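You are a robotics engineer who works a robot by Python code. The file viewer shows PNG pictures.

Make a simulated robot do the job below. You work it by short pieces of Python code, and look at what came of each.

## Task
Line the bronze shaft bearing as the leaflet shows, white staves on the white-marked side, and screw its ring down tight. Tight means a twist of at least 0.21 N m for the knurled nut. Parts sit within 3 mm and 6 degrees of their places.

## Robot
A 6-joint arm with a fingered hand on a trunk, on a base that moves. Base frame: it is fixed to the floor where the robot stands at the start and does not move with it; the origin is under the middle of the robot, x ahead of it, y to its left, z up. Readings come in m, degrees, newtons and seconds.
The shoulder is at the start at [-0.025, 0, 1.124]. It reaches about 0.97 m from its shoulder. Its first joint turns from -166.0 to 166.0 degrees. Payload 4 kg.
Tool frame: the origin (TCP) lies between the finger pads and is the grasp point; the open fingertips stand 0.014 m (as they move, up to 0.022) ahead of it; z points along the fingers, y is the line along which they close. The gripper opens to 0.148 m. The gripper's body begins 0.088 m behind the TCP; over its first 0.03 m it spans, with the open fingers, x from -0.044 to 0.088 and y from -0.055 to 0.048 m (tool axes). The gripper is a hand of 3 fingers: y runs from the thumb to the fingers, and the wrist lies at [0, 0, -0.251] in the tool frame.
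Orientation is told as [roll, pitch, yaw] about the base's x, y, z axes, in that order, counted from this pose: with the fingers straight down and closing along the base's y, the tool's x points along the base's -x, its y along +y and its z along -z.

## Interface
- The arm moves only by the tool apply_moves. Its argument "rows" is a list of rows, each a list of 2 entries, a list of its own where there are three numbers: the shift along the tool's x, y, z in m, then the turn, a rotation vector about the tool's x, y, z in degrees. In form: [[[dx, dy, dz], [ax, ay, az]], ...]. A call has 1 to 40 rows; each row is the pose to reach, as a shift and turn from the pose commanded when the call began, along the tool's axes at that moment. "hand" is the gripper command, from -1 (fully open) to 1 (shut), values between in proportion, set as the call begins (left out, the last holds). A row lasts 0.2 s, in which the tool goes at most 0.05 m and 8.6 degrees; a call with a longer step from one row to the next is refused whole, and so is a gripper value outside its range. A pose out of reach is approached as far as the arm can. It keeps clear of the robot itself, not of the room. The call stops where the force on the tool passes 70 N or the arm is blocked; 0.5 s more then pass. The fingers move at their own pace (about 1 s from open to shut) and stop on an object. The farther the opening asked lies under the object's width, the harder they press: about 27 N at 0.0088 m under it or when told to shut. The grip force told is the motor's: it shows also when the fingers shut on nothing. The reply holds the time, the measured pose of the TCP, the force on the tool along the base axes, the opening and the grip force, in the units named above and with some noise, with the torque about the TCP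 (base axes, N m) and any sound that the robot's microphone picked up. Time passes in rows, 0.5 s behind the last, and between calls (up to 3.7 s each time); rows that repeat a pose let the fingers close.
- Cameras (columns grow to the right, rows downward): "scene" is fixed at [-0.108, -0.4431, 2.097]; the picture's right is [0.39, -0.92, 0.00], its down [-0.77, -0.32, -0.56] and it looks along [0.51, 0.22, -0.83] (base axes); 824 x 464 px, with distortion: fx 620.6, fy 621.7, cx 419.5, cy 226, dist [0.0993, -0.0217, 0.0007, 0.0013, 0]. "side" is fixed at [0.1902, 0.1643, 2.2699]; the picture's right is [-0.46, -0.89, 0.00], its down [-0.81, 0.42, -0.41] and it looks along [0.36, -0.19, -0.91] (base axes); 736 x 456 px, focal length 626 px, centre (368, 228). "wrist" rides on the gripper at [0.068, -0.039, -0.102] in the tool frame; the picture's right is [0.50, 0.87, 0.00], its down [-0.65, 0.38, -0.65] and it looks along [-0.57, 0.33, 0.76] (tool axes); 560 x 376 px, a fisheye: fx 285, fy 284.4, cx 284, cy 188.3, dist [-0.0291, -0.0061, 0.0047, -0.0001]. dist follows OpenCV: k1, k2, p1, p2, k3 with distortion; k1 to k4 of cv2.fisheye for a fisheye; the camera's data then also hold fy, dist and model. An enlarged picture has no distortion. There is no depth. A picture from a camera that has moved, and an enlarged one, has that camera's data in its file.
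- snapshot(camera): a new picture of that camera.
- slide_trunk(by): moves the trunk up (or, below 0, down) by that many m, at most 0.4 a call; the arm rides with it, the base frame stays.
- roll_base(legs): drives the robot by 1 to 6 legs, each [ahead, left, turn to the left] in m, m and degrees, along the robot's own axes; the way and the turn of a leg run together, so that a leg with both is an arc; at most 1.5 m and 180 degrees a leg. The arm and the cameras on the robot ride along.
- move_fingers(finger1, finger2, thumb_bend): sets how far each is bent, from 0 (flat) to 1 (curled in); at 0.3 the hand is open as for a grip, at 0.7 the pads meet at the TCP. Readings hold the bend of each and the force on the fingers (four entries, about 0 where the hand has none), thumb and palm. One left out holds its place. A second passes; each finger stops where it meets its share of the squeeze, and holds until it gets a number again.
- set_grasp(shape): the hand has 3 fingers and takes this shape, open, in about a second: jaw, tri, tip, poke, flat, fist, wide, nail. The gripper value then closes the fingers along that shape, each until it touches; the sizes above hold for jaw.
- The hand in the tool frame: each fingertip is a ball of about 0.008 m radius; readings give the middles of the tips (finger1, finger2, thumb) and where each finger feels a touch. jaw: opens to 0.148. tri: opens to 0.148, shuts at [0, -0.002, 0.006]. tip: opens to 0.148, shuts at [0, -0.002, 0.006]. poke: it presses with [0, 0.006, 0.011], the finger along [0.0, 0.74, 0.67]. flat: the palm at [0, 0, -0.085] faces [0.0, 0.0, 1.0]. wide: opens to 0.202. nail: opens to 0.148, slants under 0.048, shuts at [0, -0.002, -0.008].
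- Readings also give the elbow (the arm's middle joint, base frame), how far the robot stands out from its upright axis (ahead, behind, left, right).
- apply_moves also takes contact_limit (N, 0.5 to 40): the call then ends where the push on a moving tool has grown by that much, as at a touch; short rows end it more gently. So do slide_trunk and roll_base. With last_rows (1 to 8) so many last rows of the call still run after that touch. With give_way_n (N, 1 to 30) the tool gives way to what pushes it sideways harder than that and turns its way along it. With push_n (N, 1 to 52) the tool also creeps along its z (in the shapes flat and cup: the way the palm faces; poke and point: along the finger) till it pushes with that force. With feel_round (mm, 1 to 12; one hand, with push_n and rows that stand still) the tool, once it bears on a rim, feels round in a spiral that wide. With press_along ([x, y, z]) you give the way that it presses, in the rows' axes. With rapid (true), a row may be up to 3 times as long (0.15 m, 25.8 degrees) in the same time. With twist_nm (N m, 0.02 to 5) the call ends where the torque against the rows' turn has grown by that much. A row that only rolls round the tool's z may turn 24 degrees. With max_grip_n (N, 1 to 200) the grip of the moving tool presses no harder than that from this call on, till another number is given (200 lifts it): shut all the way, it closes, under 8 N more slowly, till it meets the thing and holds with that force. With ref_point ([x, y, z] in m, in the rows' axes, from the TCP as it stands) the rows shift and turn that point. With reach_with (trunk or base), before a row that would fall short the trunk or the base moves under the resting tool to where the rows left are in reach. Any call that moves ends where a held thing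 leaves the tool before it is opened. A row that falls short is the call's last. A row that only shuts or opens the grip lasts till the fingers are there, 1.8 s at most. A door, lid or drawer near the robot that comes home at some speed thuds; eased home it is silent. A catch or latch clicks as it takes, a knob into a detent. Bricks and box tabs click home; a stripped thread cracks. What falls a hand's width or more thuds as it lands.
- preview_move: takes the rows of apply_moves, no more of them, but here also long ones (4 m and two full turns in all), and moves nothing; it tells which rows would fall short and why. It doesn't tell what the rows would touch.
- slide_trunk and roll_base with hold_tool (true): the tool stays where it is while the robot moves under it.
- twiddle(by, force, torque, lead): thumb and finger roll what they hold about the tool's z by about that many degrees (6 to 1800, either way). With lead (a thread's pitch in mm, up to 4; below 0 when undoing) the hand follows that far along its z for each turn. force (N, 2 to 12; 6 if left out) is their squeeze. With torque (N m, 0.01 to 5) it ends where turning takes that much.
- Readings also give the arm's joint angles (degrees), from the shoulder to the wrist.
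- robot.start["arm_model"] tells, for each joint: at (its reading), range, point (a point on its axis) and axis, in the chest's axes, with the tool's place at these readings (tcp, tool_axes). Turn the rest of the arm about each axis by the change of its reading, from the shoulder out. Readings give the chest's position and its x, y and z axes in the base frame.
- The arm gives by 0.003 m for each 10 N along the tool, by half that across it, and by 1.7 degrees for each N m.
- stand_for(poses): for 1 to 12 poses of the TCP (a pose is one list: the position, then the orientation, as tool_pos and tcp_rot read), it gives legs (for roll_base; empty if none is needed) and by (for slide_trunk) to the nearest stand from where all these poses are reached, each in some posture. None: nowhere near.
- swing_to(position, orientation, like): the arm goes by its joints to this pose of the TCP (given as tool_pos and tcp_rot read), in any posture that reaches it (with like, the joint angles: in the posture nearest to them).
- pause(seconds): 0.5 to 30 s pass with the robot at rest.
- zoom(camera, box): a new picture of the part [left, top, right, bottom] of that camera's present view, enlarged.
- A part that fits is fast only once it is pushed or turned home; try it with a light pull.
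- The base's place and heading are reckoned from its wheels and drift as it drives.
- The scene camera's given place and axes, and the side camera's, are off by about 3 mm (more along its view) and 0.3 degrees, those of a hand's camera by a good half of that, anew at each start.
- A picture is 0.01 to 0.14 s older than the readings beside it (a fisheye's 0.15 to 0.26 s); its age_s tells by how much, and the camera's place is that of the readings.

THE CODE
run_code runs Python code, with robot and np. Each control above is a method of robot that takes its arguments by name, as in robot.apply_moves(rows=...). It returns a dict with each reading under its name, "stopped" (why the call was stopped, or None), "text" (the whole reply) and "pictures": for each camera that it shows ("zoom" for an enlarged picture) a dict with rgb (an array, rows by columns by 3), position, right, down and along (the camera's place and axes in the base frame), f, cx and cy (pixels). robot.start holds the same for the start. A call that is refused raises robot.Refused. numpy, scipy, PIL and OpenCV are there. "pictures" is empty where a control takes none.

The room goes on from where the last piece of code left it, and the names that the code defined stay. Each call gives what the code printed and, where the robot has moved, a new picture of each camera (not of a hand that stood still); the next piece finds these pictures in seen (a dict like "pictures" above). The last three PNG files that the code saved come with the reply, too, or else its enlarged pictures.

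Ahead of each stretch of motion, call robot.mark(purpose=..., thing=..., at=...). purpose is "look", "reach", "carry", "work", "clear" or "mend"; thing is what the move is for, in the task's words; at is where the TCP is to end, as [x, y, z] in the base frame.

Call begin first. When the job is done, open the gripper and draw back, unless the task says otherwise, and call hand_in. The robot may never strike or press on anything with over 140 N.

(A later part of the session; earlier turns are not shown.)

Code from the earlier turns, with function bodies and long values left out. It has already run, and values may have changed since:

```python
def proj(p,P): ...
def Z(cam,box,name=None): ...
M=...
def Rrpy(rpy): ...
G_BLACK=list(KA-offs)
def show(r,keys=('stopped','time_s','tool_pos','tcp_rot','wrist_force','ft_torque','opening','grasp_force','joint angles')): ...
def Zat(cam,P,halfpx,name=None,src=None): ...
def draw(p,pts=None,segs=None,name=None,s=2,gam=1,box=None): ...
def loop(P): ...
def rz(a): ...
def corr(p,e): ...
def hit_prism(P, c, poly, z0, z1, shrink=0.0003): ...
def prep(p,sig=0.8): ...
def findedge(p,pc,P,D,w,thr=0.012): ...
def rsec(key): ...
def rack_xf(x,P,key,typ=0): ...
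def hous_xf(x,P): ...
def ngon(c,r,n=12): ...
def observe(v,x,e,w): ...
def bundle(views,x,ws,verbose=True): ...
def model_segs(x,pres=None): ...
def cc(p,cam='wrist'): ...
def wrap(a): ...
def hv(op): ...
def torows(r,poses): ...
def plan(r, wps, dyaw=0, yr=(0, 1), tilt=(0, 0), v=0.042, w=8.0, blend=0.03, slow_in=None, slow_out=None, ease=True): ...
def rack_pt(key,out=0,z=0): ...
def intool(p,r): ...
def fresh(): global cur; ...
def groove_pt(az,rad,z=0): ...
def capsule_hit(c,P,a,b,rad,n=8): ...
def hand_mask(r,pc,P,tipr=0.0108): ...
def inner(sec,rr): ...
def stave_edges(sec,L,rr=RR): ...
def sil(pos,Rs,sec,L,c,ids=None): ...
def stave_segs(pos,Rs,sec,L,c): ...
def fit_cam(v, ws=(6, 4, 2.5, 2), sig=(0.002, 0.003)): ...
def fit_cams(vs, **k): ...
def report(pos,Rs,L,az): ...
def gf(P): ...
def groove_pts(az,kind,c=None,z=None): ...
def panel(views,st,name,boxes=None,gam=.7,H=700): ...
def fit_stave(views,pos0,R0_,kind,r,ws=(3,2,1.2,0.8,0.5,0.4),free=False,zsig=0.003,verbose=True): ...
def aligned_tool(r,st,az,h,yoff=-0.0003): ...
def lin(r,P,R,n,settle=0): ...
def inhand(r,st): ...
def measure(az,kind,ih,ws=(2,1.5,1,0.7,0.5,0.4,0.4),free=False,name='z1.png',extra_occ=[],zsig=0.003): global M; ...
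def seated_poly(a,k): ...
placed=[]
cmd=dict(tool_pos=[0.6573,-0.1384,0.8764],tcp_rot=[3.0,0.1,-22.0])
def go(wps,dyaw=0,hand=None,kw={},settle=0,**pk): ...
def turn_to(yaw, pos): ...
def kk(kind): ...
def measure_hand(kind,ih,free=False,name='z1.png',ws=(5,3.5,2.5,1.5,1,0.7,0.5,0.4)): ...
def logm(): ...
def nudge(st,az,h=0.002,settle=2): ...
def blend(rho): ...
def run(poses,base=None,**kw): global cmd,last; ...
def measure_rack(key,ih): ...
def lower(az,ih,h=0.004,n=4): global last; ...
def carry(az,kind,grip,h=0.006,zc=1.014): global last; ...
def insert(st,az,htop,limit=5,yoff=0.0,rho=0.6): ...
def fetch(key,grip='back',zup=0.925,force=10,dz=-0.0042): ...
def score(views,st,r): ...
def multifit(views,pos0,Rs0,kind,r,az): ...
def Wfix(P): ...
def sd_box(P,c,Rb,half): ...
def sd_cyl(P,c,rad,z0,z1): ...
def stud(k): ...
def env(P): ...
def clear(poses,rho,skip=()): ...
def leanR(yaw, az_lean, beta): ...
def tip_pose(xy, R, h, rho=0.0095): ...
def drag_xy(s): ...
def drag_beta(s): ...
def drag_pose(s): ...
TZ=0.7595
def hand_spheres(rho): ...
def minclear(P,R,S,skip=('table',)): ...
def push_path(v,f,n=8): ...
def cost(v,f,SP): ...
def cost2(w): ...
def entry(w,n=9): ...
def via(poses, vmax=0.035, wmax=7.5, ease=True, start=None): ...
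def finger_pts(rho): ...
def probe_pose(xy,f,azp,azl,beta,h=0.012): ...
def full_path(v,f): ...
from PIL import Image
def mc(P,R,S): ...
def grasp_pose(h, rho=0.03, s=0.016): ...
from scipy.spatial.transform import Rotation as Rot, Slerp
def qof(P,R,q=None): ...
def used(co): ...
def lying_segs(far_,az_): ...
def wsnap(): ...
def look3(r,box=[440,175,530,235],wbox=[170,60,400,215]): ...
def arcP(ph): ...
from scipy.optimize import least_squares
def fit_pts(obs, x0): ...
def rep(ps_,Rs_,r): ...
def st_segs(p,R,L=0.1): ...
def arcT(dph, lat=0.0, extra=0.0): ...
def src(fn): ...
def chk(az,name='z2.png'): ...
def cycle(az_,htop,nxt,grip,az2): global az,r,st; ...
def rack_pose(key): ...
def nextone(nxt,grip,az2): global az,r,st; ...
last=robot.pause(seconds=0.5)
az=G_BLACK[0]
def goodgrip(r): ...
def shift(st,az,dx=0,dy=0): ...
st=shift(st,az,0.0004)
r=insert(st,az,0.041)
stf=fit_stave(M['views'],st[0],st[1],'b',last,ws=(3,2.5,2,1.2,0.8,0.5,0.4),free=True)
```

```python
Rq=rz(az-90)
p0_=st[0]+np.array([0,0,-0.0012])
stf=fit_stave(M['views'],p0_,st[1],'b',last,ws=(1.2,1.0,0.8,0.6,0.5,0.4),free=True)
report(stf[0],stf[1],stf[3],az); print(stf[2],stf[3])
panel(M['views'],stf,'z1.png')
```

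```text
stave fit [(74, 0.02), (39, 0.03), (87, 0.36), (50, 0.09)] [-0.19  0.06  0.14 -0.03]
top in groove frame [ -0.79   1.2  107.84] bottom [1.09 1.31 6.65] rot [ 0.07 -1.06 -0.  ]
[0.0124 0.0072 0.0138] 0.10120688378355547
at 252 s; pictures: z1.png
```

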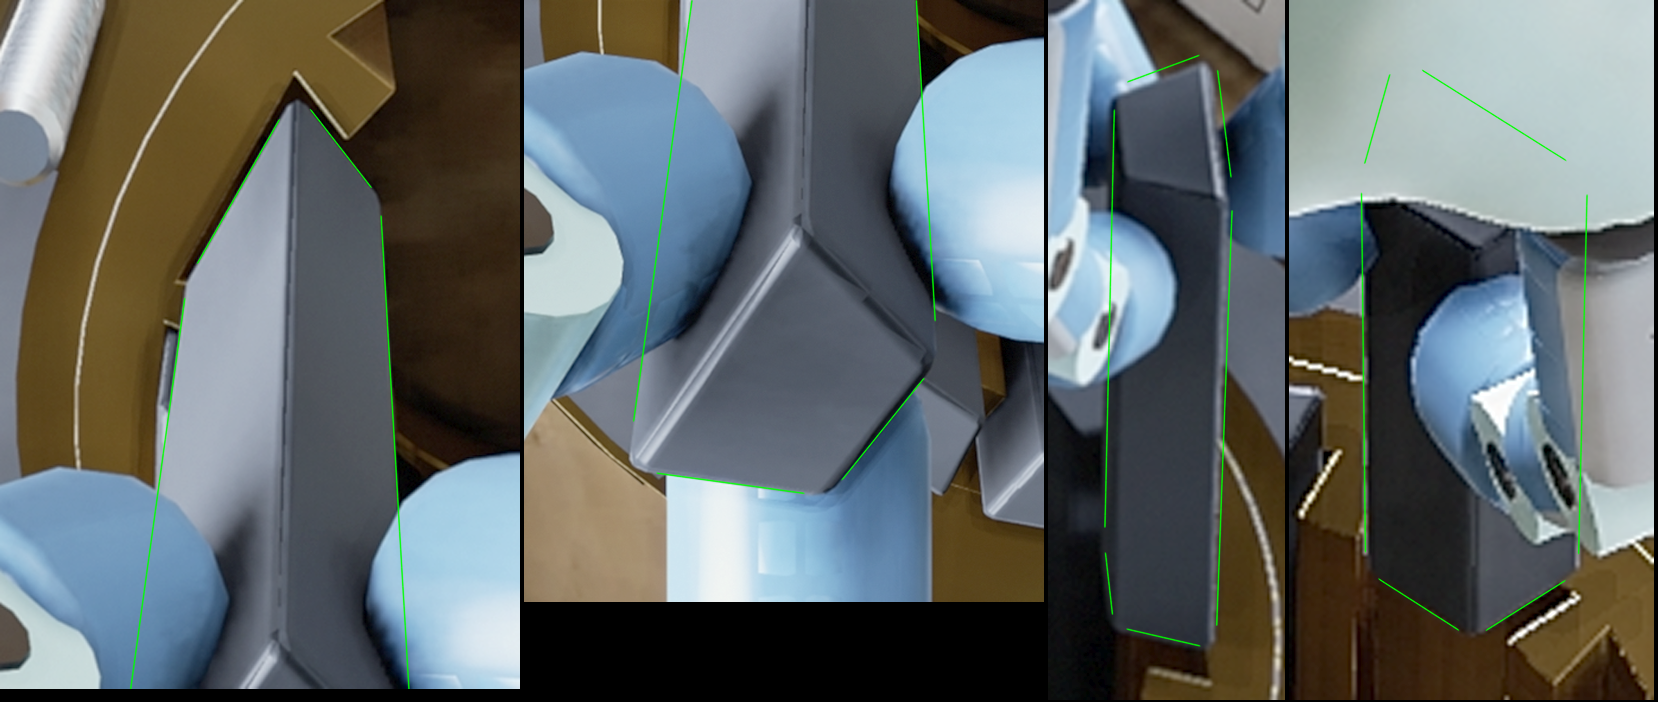

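```python
st=stf
r=insert(st,az,0.067)
Zat('scene',groove_pt(az,0.06,0.02),28,'z3.png')
if not r['stopped'] and np.linalg.norm(r['wrist_force'])<3: nextone((1,0),'back',G_BLACK[5])
```

```text
off cmd [-0.31 -0.31 -0.12 -0.08 -0.06 -0.1 ]
{'stopped': None, 'time_s': 255.0, 'tool_pos': [0.7074, -0.132, 0.918], 'tcp_rot': [-1.1, -0.6, 27.5], 'wrist_force': [-0.3, -0.2, -0.2], 'ft_torque': [-0.03, 0.0, -0.02], 'opening': 0.0146, 'grasp_force': 10.1, 'joint angles': [2.7, 26.1, 0.0, 107.4, -0.4, 37.8, -120.2]}
aim [ 0.708  -0.1317  0.9185] [[0.014, 0.0082, 0.0044], [-0.0112, 0.0059, 0.0058], [-0.0001, -0.0139, 0.0049]] [9.6, 9.4, 0.0, 0.0, 7.8, 0.0]
off cmd [-0.75  0.57  1.6   0.22  0.03  0.17]
off cmd [-0.74  0.58  1.66  0.19  0.03  0.15]
{'stopped': None, 'time_s': 259.7, 'tool_pos': [0.5107, -0.2736, 0.8639], 'tcp_rot': [0.2, 0.1, -18.1], 'wrist_force': [0.6, 0.0, -0.1], 'ft_torque': [0.03, -0.01, -0.02], 'opening': 0.0145, 'grasp_force': 10.1, 'joint angles': [30.1, 21.5, 0.0, 136.3, 14.5, 16.2, -116.0]}
[ 0.5116 -0.2743  0.862 ] [[0.0125, 0.0066, 0.0063], [-0.0138, 0.0067, 0.0061], [0.0001, -0.0142, 0.0055]] [[0.0069, 0.0052, 0.0059], [-0.0082, 0.005, 0.0064], [-0.0004, -0.0083, 0.0046]] [6.9, 7.2, 0.0, 0.0, 5.7, 0.0]
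in hand guess [-0.6 -9.2 -3.5] [-1.2 -5.7 97.7]
span 0.021569323575087732
off cmd [ 1.18  0.73 -0.76 -0.03  0.07 -0.4 ]
{'stopped': None, 'time_s': 263.4, 'tool_pos': [0.6822, -0.1375, 0.9785], 'tcp_rot': [-2.0, 0.4, 0.5], 'wrist_force': [-0.8, -0.6, 0.0], 'ft_torque': [0.02, -0.02, 0.01], 'opening': 0.0148, 'grasp_force': 10.0, 'joint angles': [2.8, 17.6, 0.0, 109.6, -2.5, 45.3, -91.9]}
[[0.0117, 0.0068, 0.0058], [-0.0134, 0.0075, 0.0061], [0.0003, -0.0128, 0.0049]] [9.7, 9.4, 0.0, 0.1, 7.1, 0.1]
cam wrist 25 0.1 [ 0.76 -0.58  0.1 ] [0.017 0.017 0.01 ]
cam scene 13 0.1 [-0.05  0.03 -0.01] [-0.006 -0.008 -0.001]
cam side 7 0.25 [0.01 0.01 0.01] [-0.003  0.003 -0.001]
stave fit [(72, 0.01), (39, 0.02), (76, 0.15), (10, 0.29)] [-0.27 -0.02  0.01  0.03]
top in groove frame [ -1.66  -2.49 124.32] bottom [-0.9   2.63 24.45] rot [ 2.93 -0.44  0.2 ]
at 263 s; pictures: scene, wrist, side, z3.png, z2.png, z1.png
```

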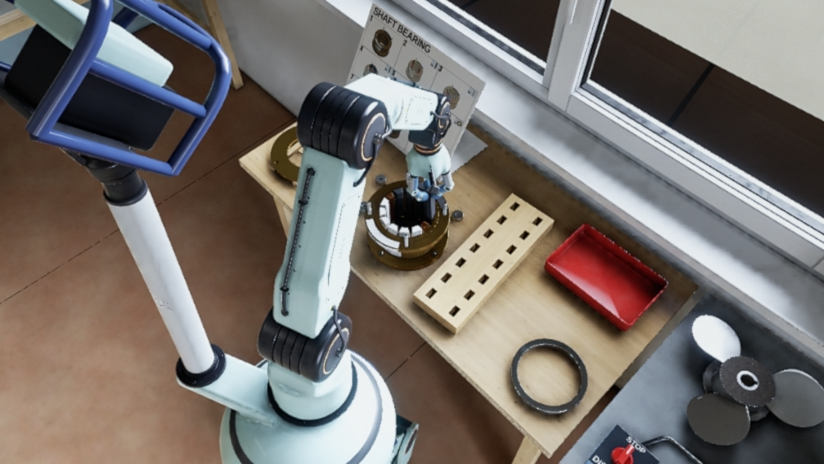

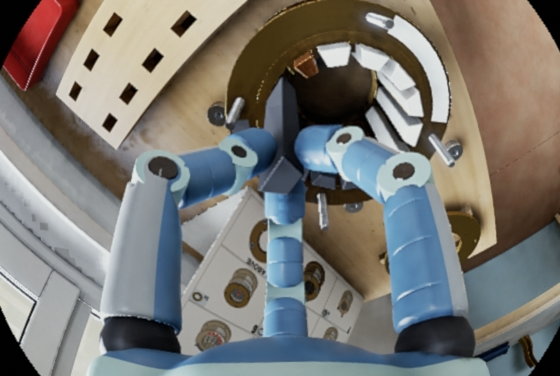

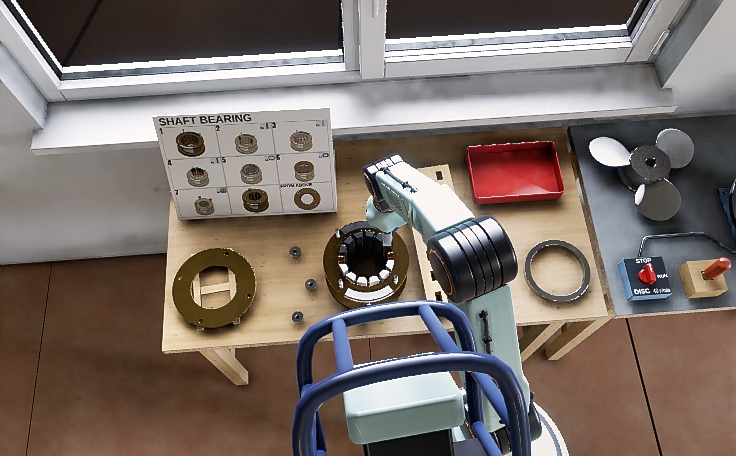

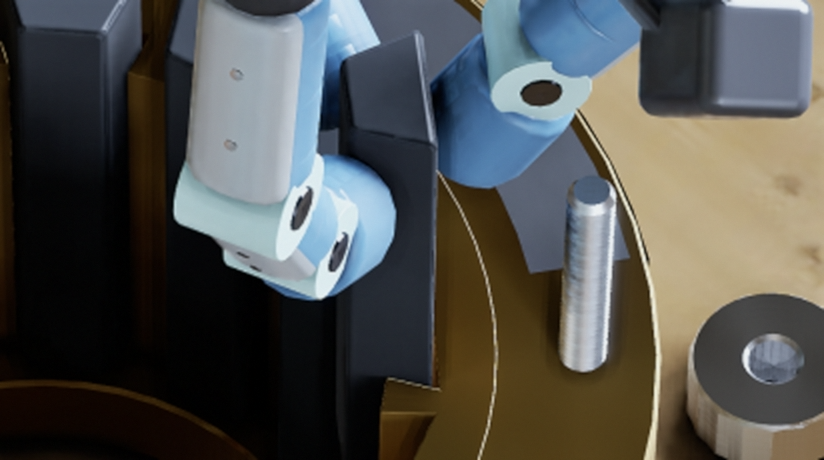

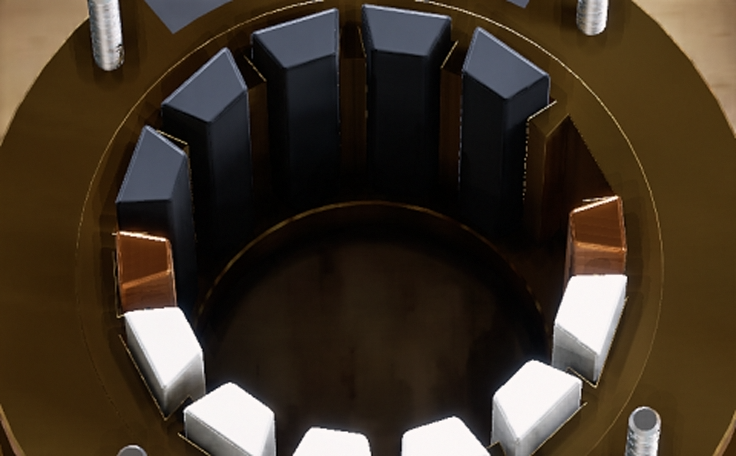

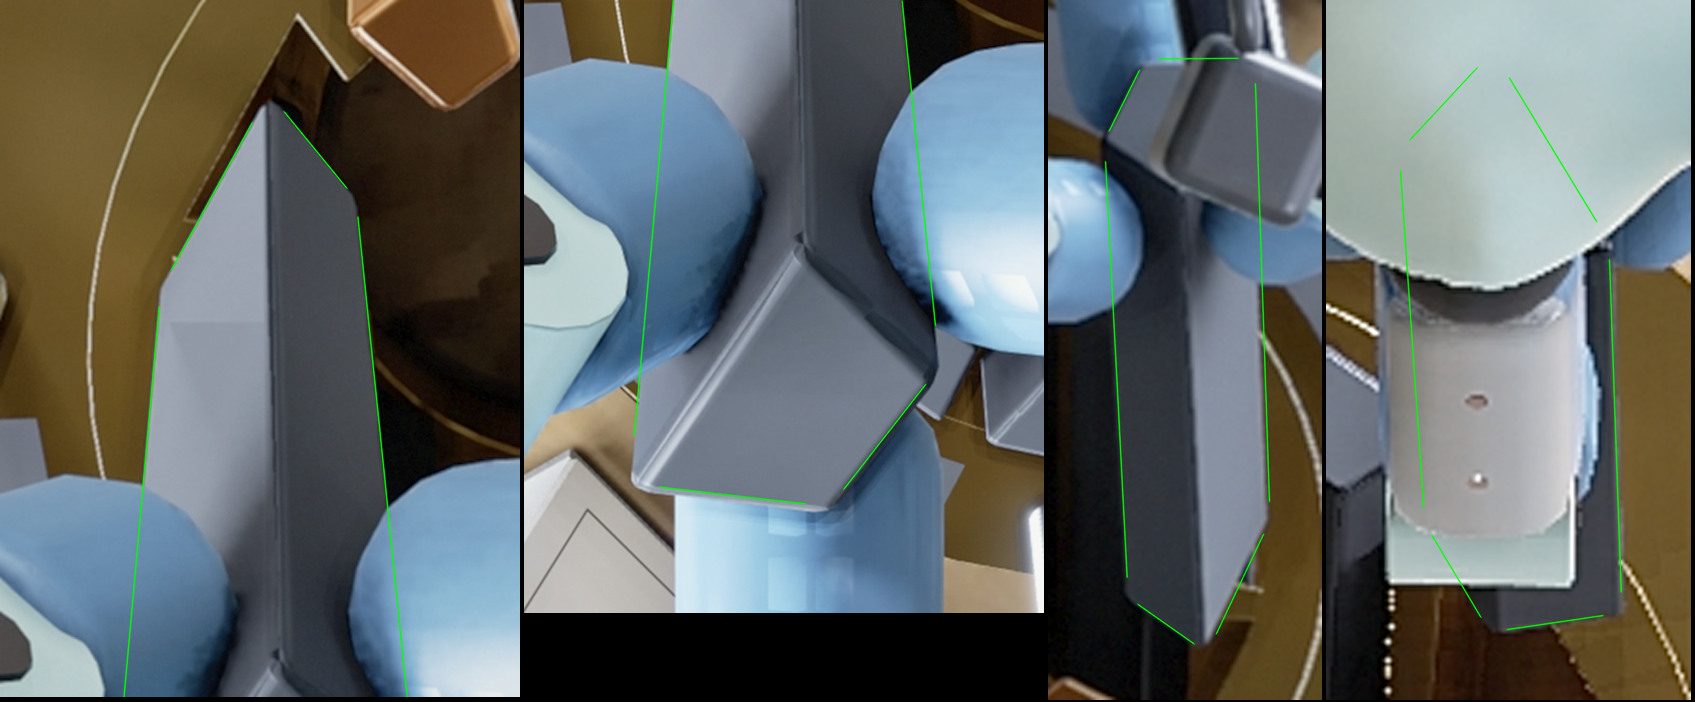

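```python
ih=inhand(last,st)
P1,R1=aligned_tool(last,st,az,0.005,yoff=0.0)
robot.mark(purpose='carry',thing='black stave',at=P1.tolist())
Pc_=np.array(last['tool_pos'])
r=run([(P1+np.array([0,0,0.015]),R1),(P1+np.array([0,0,0.005]),R1),(P1,R1)],base=blend(0.6))
last=robot.pause(seconds=0.5)
st=measure(az,'b',ih,ws=(2,1.5,1.2,1,0.7,0.5,0.4))
```

```text
off cmd [ 0.69  0.34 -0.22 -0.25 -0.04  0.09]
cam wrist 6 0.09 [0.12 0.47 0.21] [-0.014  0.002  0.003]
cam scene 7 0.12 [-0.04  0.03  0.03] [-0.01  -0.008 -0.002]
cam side 7 0.12 [-0.06 -0.    0.04] [-0.002 -0.011  0.   ]
stave fit [(72, 0.04), (39, 0.03), (78, 0.15)] [-0.14 -0.03  0.    0.  ]
top in groove frame [  0.03   0.42 104.4 ] bottom [0.17 0.6  4.4 ] rot [ 0.11 -0.08  0.08]
at 265 s; pictures: scene, wrist, side, z1.png
```

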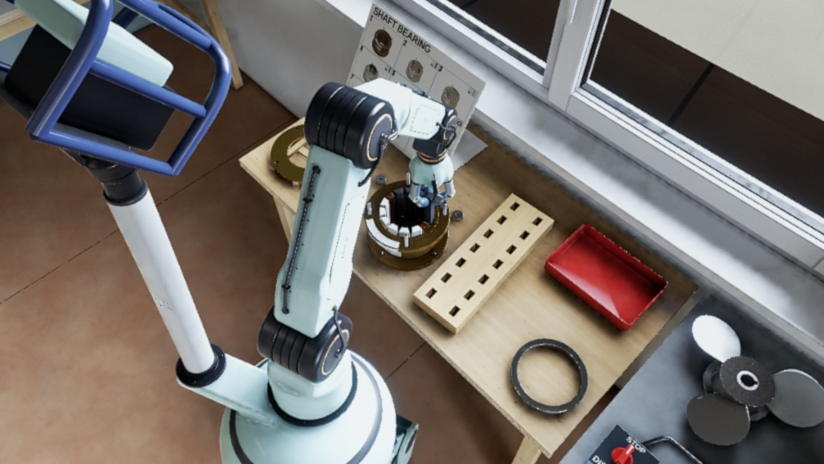

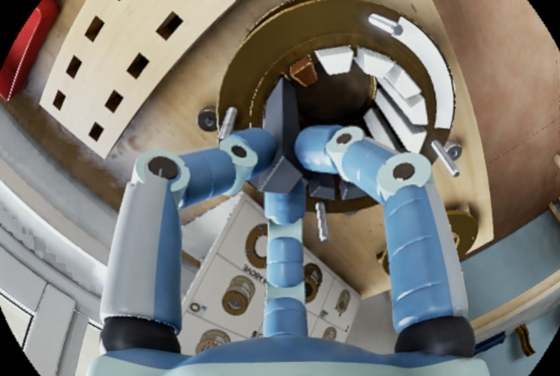

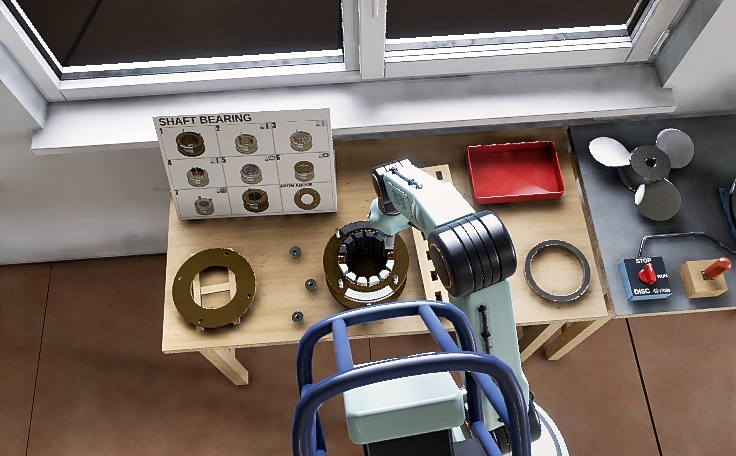

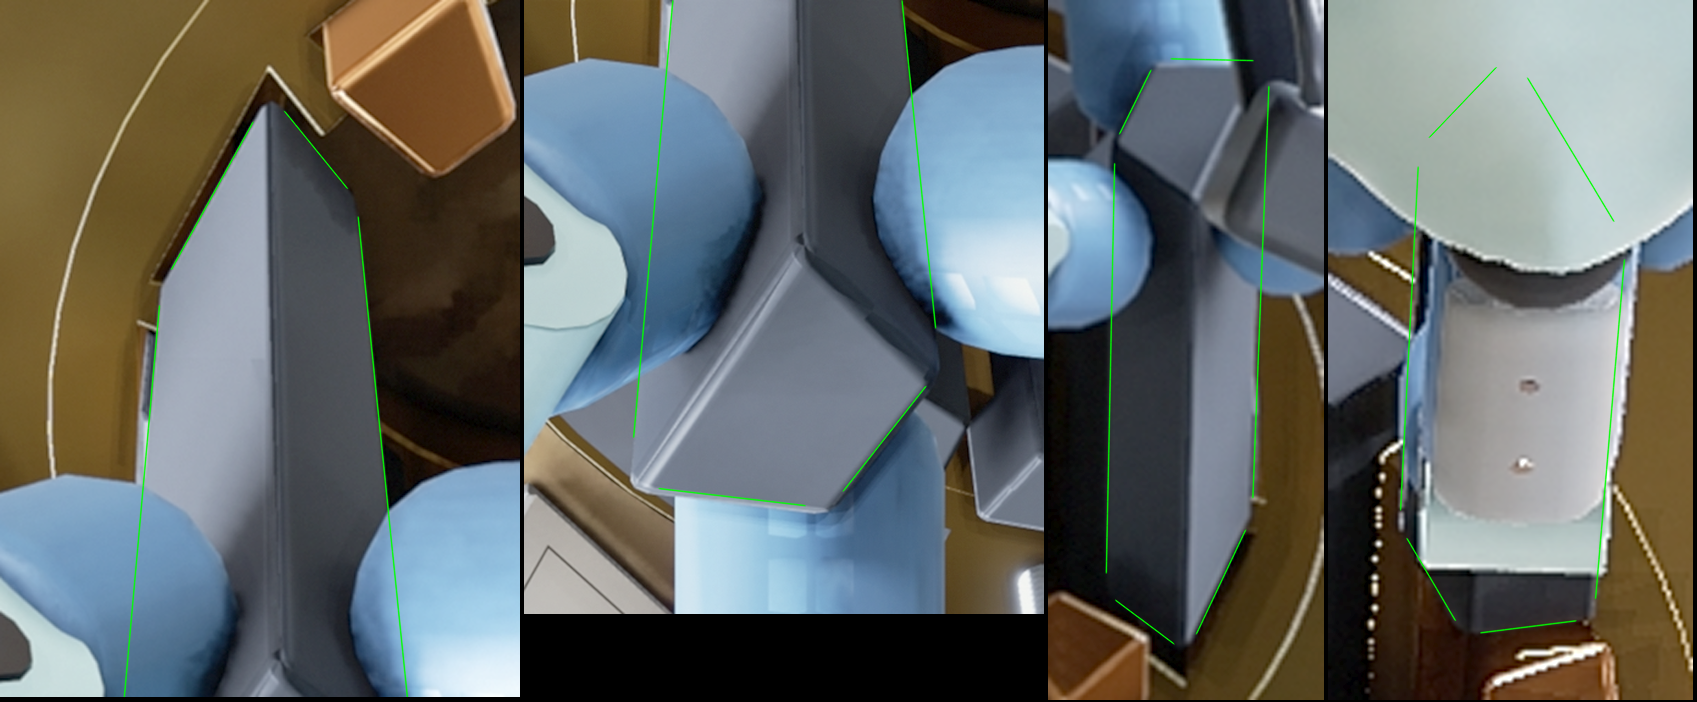

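```python
r=insert(st,az,0.041)
gc=Wfix(np.array([0.457,-0.514,0.774])); print(gc)
pg1=Zat('scene',gc,48,'z1.png'); pg2=Zat('side',gc,42,'z2.png')
Z('side',[172,152,338,218],'z3.png')
```

```text
off cmd [ 1.12 -0.73  0.51 -0.23 -0.01  0.18]
{'stopped': None, 'time_s': 268.3, 'tool_pos': [0.6814, -0.1401, 0.8968], 'tcp_rot': [0.7, -0.2, 0.7], 'wrist_force': [0.0, -0.4, 0.4], 'ft_torque': [0.0, -0.03, 0.03], 'opening': 0.0147, 'grasp_force': 9.9, 'joint angles': [4.6, 26.2, 0.0, 112.4, 2.5, 33.7, -97.6]}
aim [ 0.6805 -0.1393  0.8961] [[0.0117, 0.0068, 0.0058], [-0.0134, 0.0075, 0.0061], [0.0003, -0.0128, 0.0049]] [10.2, 10.8, 0.0, 0.0, 6.7, 0.0]
[ 0.4618 -0.5141  0.7773]
at 268 s; pictures: scene, wrist, side, z1.png, z2.png, z3.png
```

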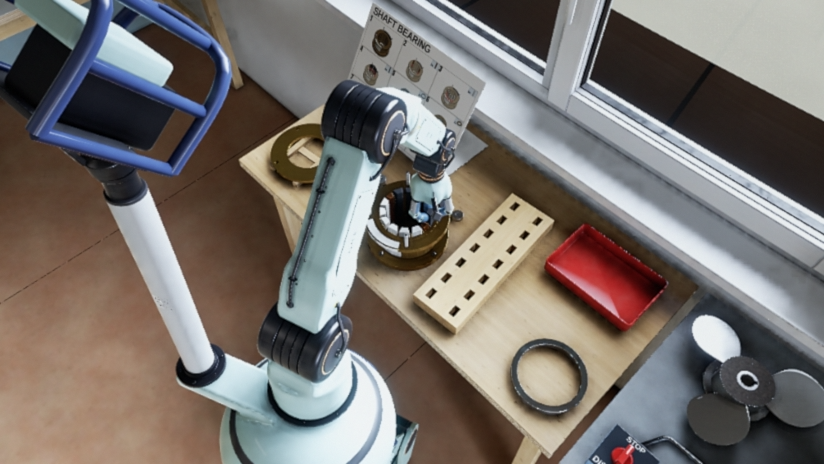

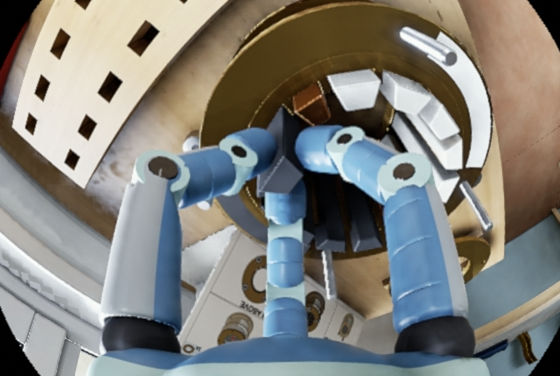

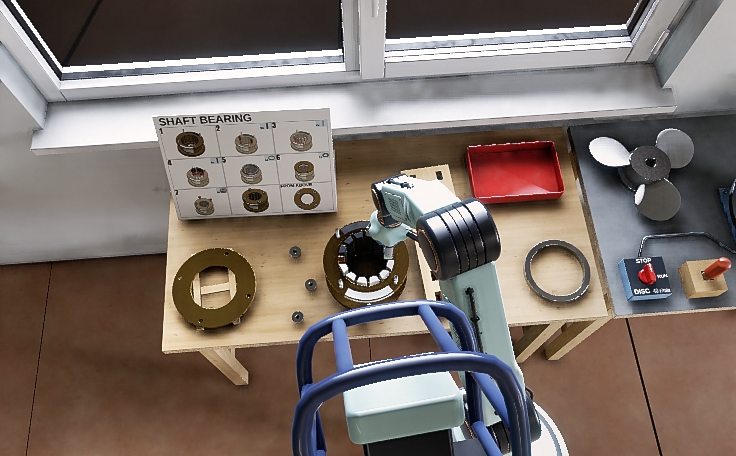

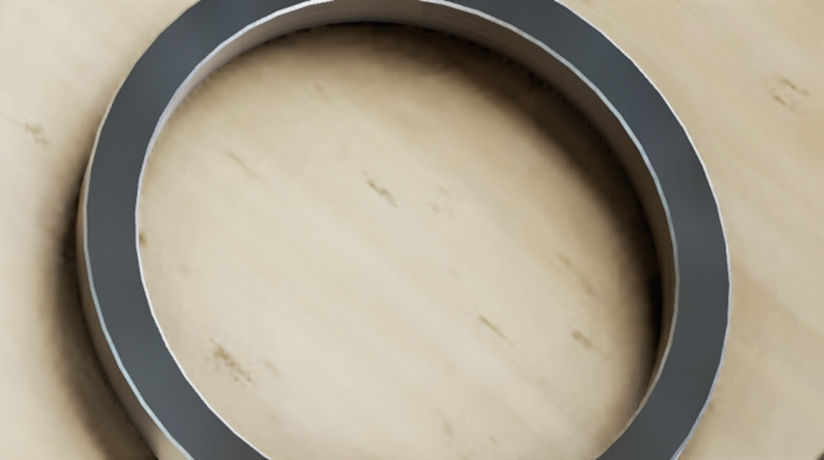

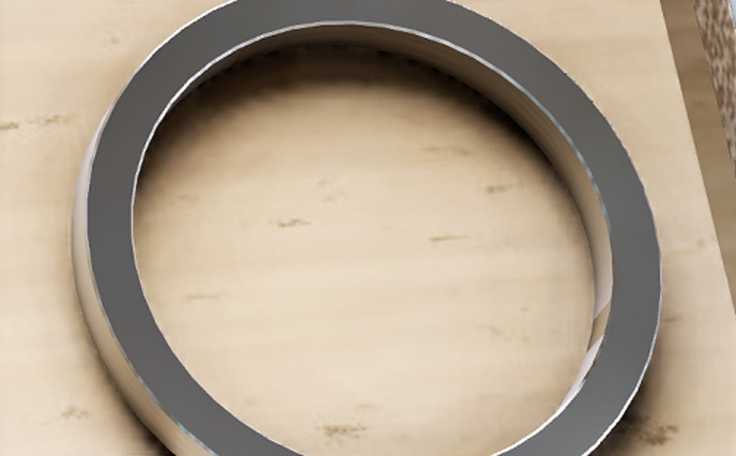

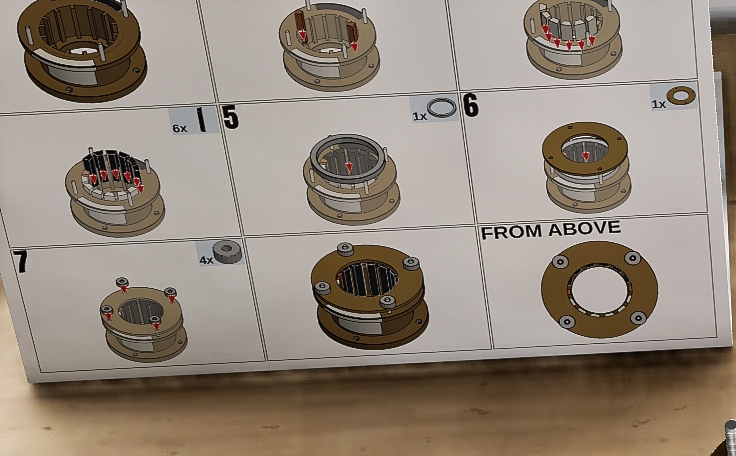

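```python
from scipy.ndimage import gaussian_filter, map_coordinates
def cpts(c,R,rad,a):
    return c+rad*(np.cos(a)[:,None]*R[:,0]+np.sin(a)[:,None]*R[:,1])
def edges_on(p,pc,P,T,wpx,mode=0,sig=1.0,thr=6):
    # nearest strong edge across the projected curve; mode 0 strongest gradient
    if '_g' not in p: p['_g']=gaussian_filter(p['rgb'].astype(float),(sig,sig,0))
    uv=np.array(proj(pc,P)); u2=np.array(proj(pc,P+1e-4*T)); t=u2-uv; t/=np.linalg.norm(t,axis=1)[:,None]+1e-12; n=np.c_[t[:,1],-t[:,0]]
    s=np.arange(-wpx-1,wpx+1.01,0.25); X=uv[:,None,:]+s[None,:,None]*n[:,None,:]
    H_,W_=p['rgb'].shape[:2]
    ok=(X[:,:,0].min(1)>1)&(X[:,:,0].max(1)<W_-2)&(X[:,:,1].min(1)>1)&(X[:,:,1].max(1)<H_-2)
    I=np.stack([map_coordinates(p['_g'][:,:,k],[X[:,:,1],X[:,:,0]],order=1,mode='nearest') for k in range(3)],-1)
    G=np.linalg.norm(np.gradient(I,0.25,axis=1),axis=2)/np.sqrt(3)
    Gw=G*np.exp(-0.5*(s/(wpx*0.9))**2)[None]
    i=Gw[:,4:-4].argmax(1)+4; k=np.arange(len(P))
    ok&=(G[k,i]>thr)&(i>4)&(i<len(s)-5)
    return uv+s[i][:,None]*n,n,ok
def fit_ring(views,c0,rads,R0_=np.eye(3),ws=(4,2.5,1.5,1.0),free_r=True,tilt=False,zsig=0.003,mask=None,N=120,verbose=True):
    # rads: list of (radius, dz)
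    a=np.linspace(0,2*np.pi,N,endpoint=False); nr=len(rads)
    sg=np.r_[0.01,0.01,zsig,[0.05 if tilt else 1e-6]*2,[0.003 if free_r else 1e-6]*nr]; y=np.zeros(5+nr)
    def unp(y): return c0+y[:3],Rot.from_rotvec([y[3],y[4],0]).as_matrix()@R0_,[r_[0]+d for r_,d in zip(rads,y[5:])]
    for w in ws:
        c,R,rr=unp(y); ob=[]
        for vi,(p,pc) in enumerate(views):
            for j in range(nr):
                P=cpts(c+rads[j][1]*R[:,2],R,rr[j],a); T=cpts(np.zeros(3),R,1,a+np.pi/2)
                sc=pc['f']/np.linalg.norm(c-pc['position'])
                q,n,ok=edges_on(p,pc,P,T,max(2,w*1e-3*sc))
                if mask is not None: ok&=mask(vi,j,P)
                ob.append((pc,j,a[ok],q[ok],n[ok],sc))
        def res(y,parts=False):
            c,R,rr=unp(y); o=[(((np.array(proj(pc,cpts(c+rads[j][1]*R[:,2],R,rr[j],aa)))-q)*n).sum(1)/sc*1e3 if len(aa) else np.zeros(0)) for pc,j,aa,q,n,sc in ob]
            if parts: return o
            o=np.concatenate(o)/0.2; o=np.sign(o)*np.sqrt(2*np.log1p(o*o/2))
            return np.r_[o,y/sg]
        y=least_squares(res,y,x_scale=sg).x
    c,R,rr=unp(y)
    if verbose: print('ring',np.round(c,4),'tilt',np.round(np.degrees(y[3:5]),2),'radii',np.round(rr,4),[(len(o),round(float(np.median(np.abs(o))),2)) for o in res(y,True) if len(o)])
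    return c,R,rr
def circ_segs(c,R,rad,dz=0,n=72):
    P=cpts(c+dz*R[:,2],R,rad,np.linspace(0,2*np.pi,n+1)); return [(P[i],P[i+1]) for i in range(0,n,2)]
pg1=Zat('scene',gc,80); pg2=Zat('side',gc,64)
V=[(pg1,cc(pg1,'scene')),(pg2,cc(pg2,'side'))]
gc,gR,grr=fit_ring(V,gc,[(0.0825,0),(0.0695,0)])
sg_=circ_segs(gc,gR,grr[0])+circ_segs(gc,gR,grr[1])+circ_segs(gc,gR,grr[1],TZ-gc[2])
draw(V[0][1],segs=sg_,name='z1.png',s=2); draw(V[1][1],segs=sg_,name='z2.png',s=2)
```

```text
ring [ 0.4612 -0.5126  0.7793] tilt [-0. -0.] radii [0.0824 0.0691] [(118, 0.22), (120, 0.24), (120, 0.28), (120, 0.18)]
at 268 s; pictures: z1.png, z2.png
```

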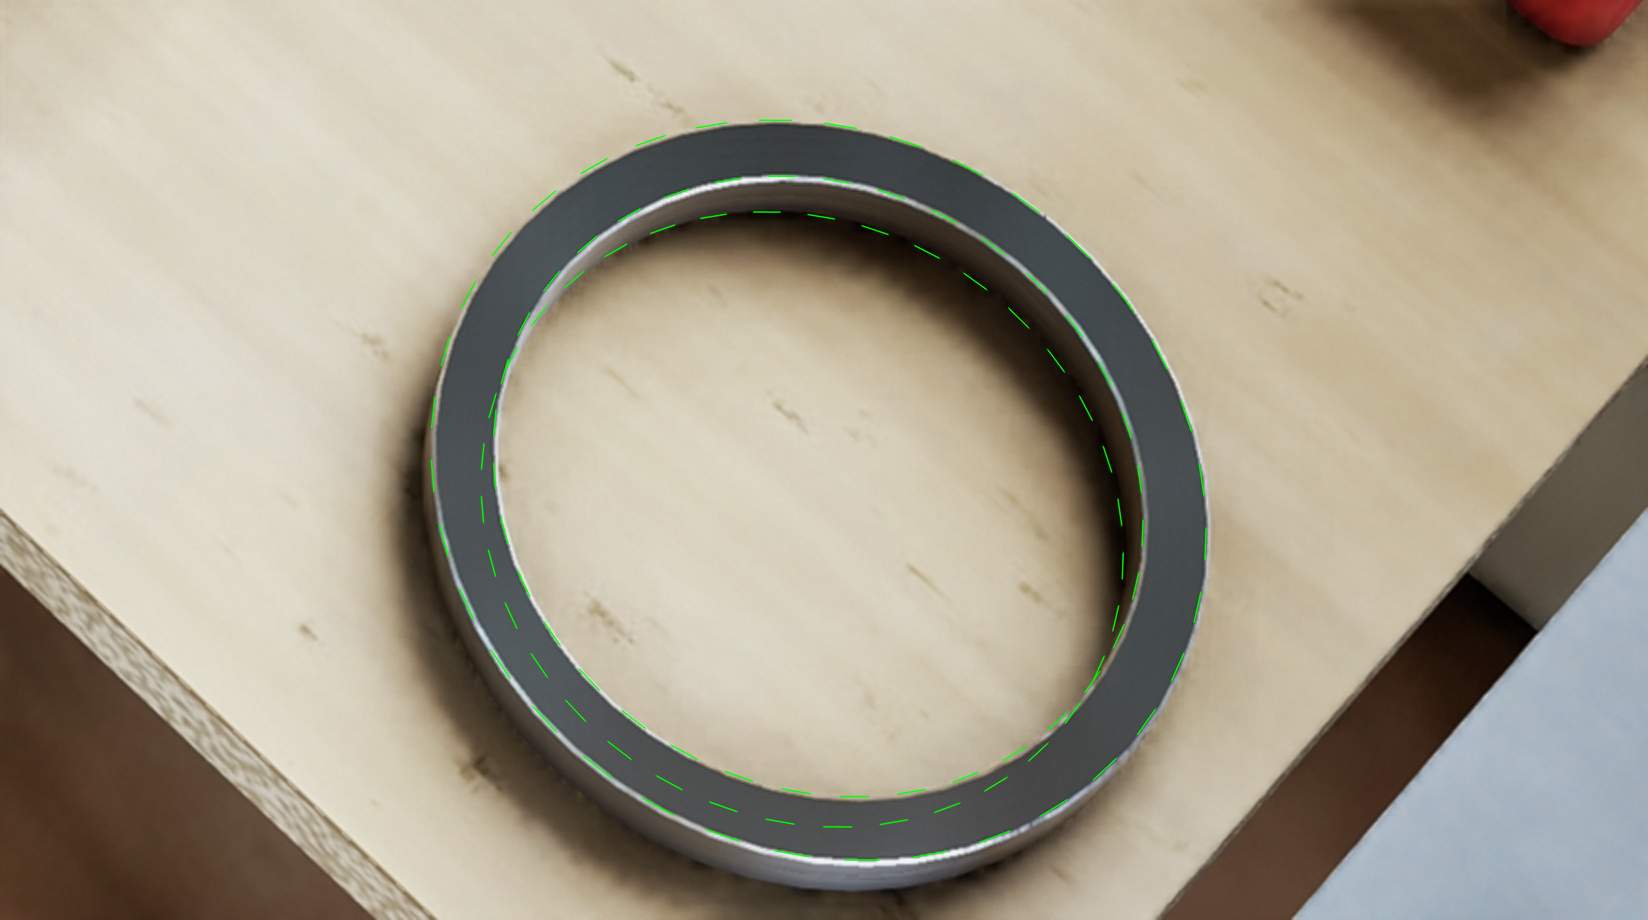

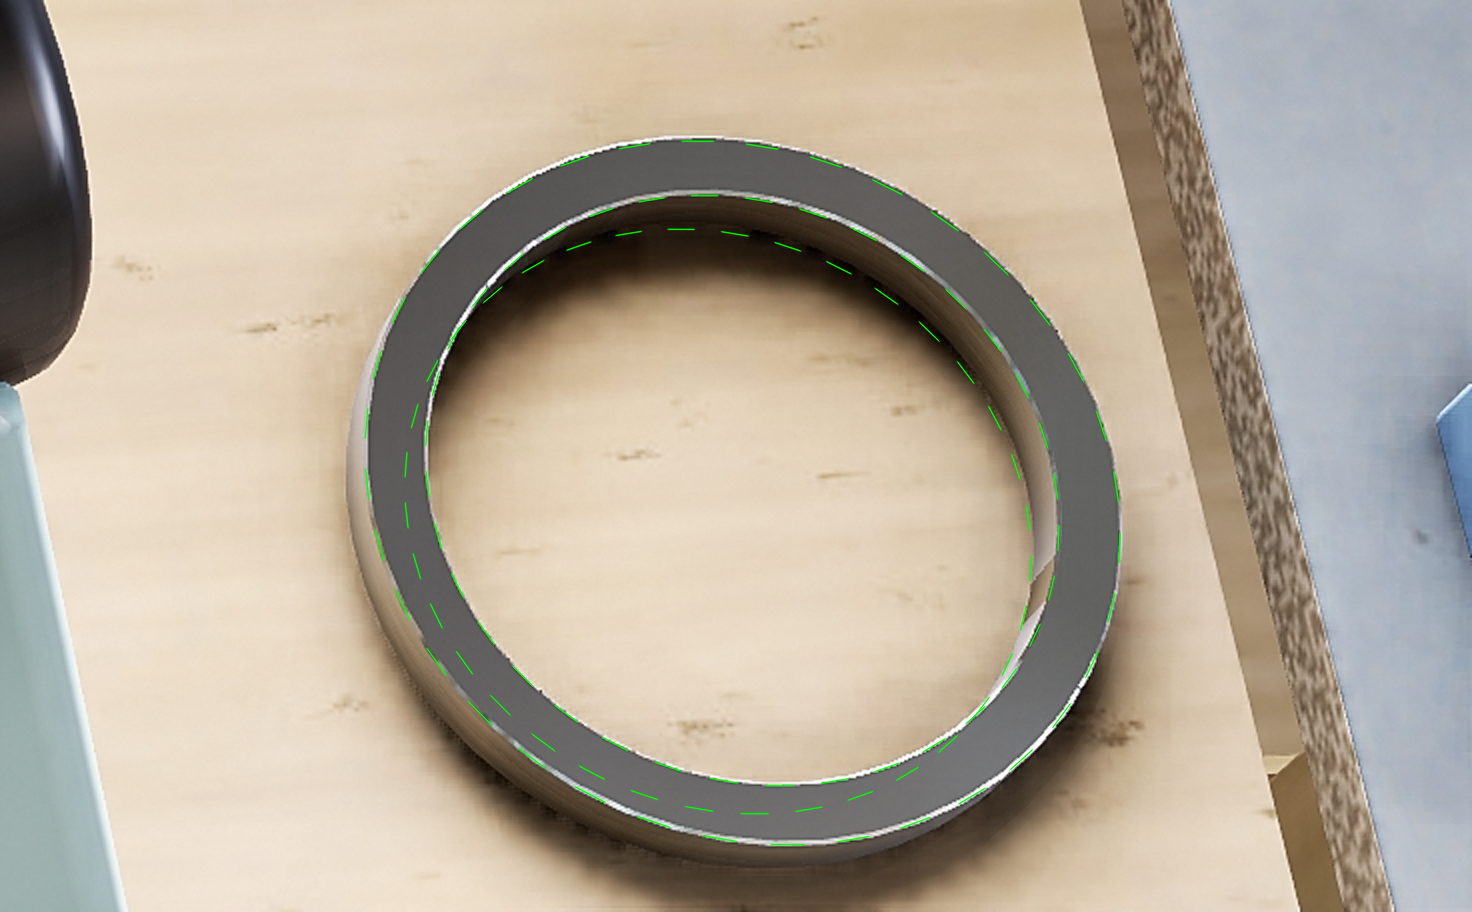

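```python
placed.append((az,'b'))
THING='grey ring'
Pc_=np.array(cmd['tool_pos']); Ph=np.array([gc[0],gc[1],0.812]); YG=-52.6
wps=[np.array([Pc_[0],Pc_[1],0.945]),np.array([0.60,-0.28,0.935]),np.array([gc[0]+0.01,gc[1]+0.015,0.85]),Ph]
PP=plan(cmd,wps,dyaw=YG-cmd['tcp_rot'][2],yr=(0.1,0.9),blend=[0.022,0.06,0.05],slow_out=0.006,slow_in=0.008)
print(len(PP),clear(PP,0.026))
pv=robot.preview_move(rows=torows(cmd,PP)); print(pv['text'])
cpos=np.array(last['chest position']);cax=np.array(last['chest axes']);q0=np.array(last['joint angles']); q=q0
for P,R in PP: q,e=qof(P,R,q)
print(q,qof(Ph-np.array([0,0,0.04]),R,q))
if 'every row is in reach' in pv['text']:
    robot.mark(purpose='reach',thing=THING,at=[float(gc[0]),float(gc[1]),0.774])
    r=run(PP,base=cmd,hand=hv(0.036)); show(r)
    r=robot.set_grasp(shape='wide'); last=r; print(r['text'])
    Zat('side',groove_pt(0,0.0,0.01),42,'z1.png')
    Zat('scene',gc+np.array([0,0,0.03]),90,'z2.png')
```

```text
16 {'flange': (29.9, 0, 'tip'), 'staves': (10.5, 0, 'tip'), 'stud': (21.5, 0, 'link')}
every row is in reach
fingertips at the last pose, as now bent (base frame): [[0.459, -0.499, 0.806], [0.475, -0.519, 0.806], [0.451, -0.521, 0.807]]
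[  58.2941   41.6549    0.      109.1467   15.07     25.9247 -109.4346] (array([  57.7533,   46.9578,    0.    ,  107.7006,   17.4377,   22.152 , -111.4993]), np.float64(6.363621593459519e-11))
off cmd [ 0.12 -0.33 -1.4   0.18  0.26  0.2 ]
{'stopped': None, 'time_s': 272.0, 'tool_pos': [0.4613, -0.5129, 0.8106], 'tcp_rot': [-0.1, 0.3, -52.4], 'wrist_force': [-0.6, 0.3, 0.0], 'ft_torque': [-0.02, 0.01, 0.02], 'opening': 0.036, 'grasp_force': 0.0, 'joint angles': [58.3, 41.7, 0.0, 108.9, 14.6, 26.3, -109.1]}
time_s: 272.9
tool_pos: [0.4613, -0.5127, 0.8108]
tcp_rot: [-0.1, 0.2, -52.4]
wrist_force: [0.4, -0.6, -0.6]
ft_torque: [0.03, 0.04, 0.0]
opening: 0.1634
grasp_force: 0.0
shape: wide
bend: [0.06, 0.06, 0.33]
finger forces: [0.1, 0.1, 0.0, 0.1, 0.0, 0.1]
fingertips: [[0.0938, 0.0541, -0.0099], [-0.0938, 0.0544, -0.0104], [-0.0004, -0.1018, -0.0073]]
joint angles: [58.2, 41.7, 0.0, 109.0, 14.6, 26.2, -109.1]
elbow: [0.3963, -0.3416, 1.3604]
trunk travel left (down, up): [-0.274, 0.043]
robot x, y, heading: [0.2405, -0.1037, -0.4]
stands out: [0.335, 0.279, 0.35, 0.484]
chest position: [0.1882, -0.1033, 1.1287]
chest axes: [[0.991, -0.0062, -0.1335], [0.0062, 1.0, 0.0], [0.1335, -0.0008, 0.9911]]
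at 273 s; pictures: scene, wrist, side, z1.png, z2.png
```

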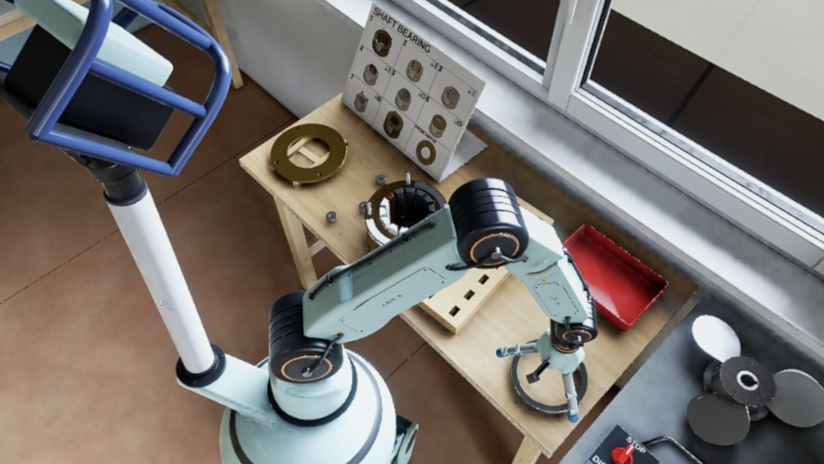

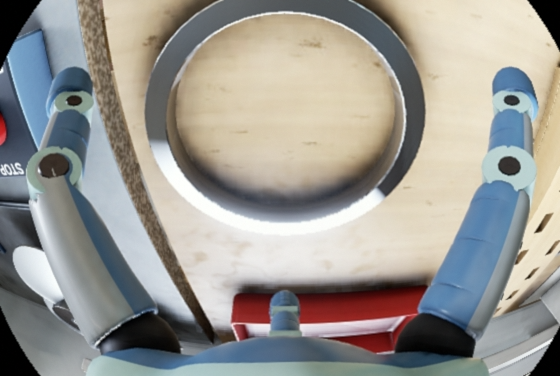

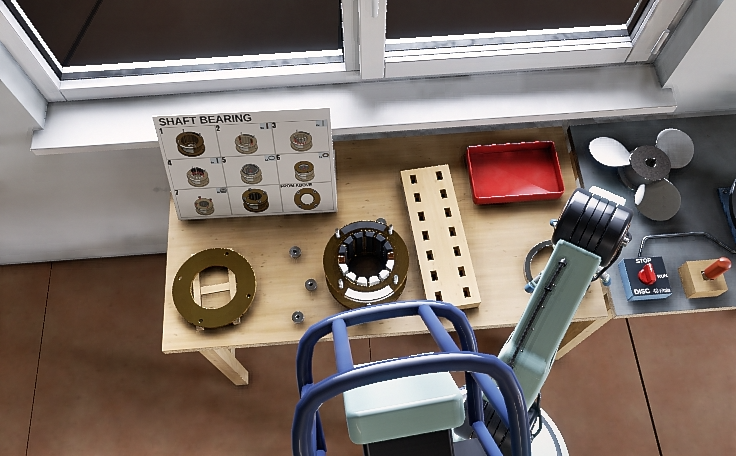

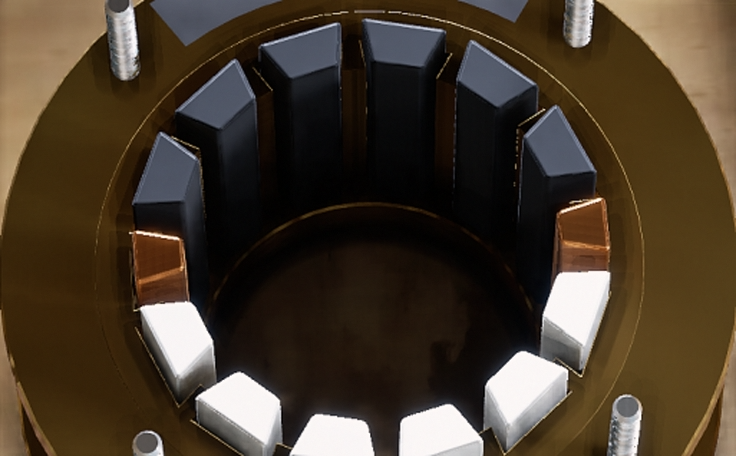

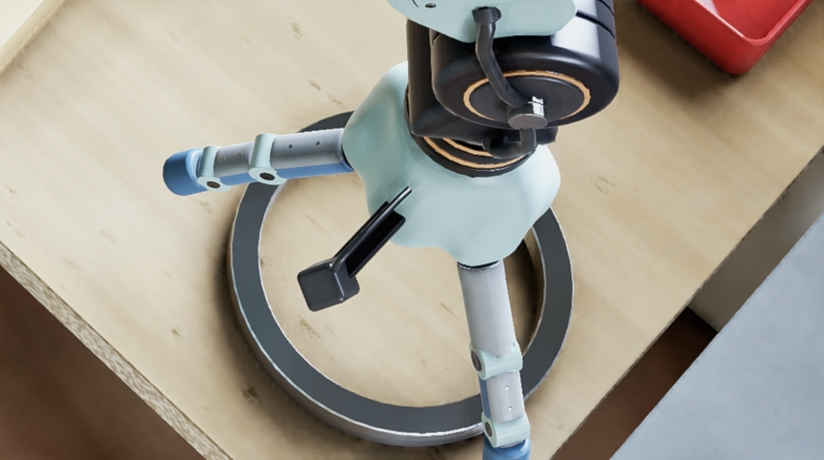

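```python
Rg=Rrpy([0,0,YG])
r=run([(np.array([gc[0],gc[1],z_]),Rg) for z_ in (0.802,0.789,0.780,0.777)],base=cmd,hand=-0.78)
print(r['text'])
pw=wsnap(); Image.fromarray(pw['rgb']).resize((1120,752)).save('z3.png')
Zat('scene',gc+np.array([0,0,0.03]),90,'z2.png')
```

```text
off cmd [-0.08  0.37  0.8   0.1   0.2   0.2 ]
time_s: 274.3
tool_pos: [0.4611, -0.5122, 0.7778]
tcp_rot: [-0.1, 0.2, -52.4]
wrist_force: [0.3, 0.2, -0.3]
ft_torque: [0.02, -0.01, 0.01]
opening: 0.1801
grasp_force: 0.0
shape: wide
bend: [0.17, 0.17, 0.1]
finger forces: [0.0, 0.0, 0.1, 0.0, 0.0, 0.1]
fingertips: [[0.0846, 0.0487, -0.0049], [-0.0847, 0.0493, -0.005], [-0.0001, -0.0962, -0.0037]]
joint angles: [57.7, 46.2, 0.0, 107.9, 16.5, 22.9, -110.8]
elbow: [0.405, -0.3556, 1.3315]
joints allow a turn about the tool's z of: [280.0, -60.0]
trunk travel left (down, up): [-0.274, 0.043]
robot x, y, heading: [0.2405, -0.1037, -0.4]
stands out: [0.323, 0.279, 0.35, 0.478]
chest position: [0.1881, -0.1033, 1.1287]
chest axes: [[0.991, -0.0062, -0.1334], [0.0062, 1.0, 0.0], [0.1334, -0.0008, 0.9911]]
at 274 s; pictures: scene, wrist, side, z3.png, z2.png
```

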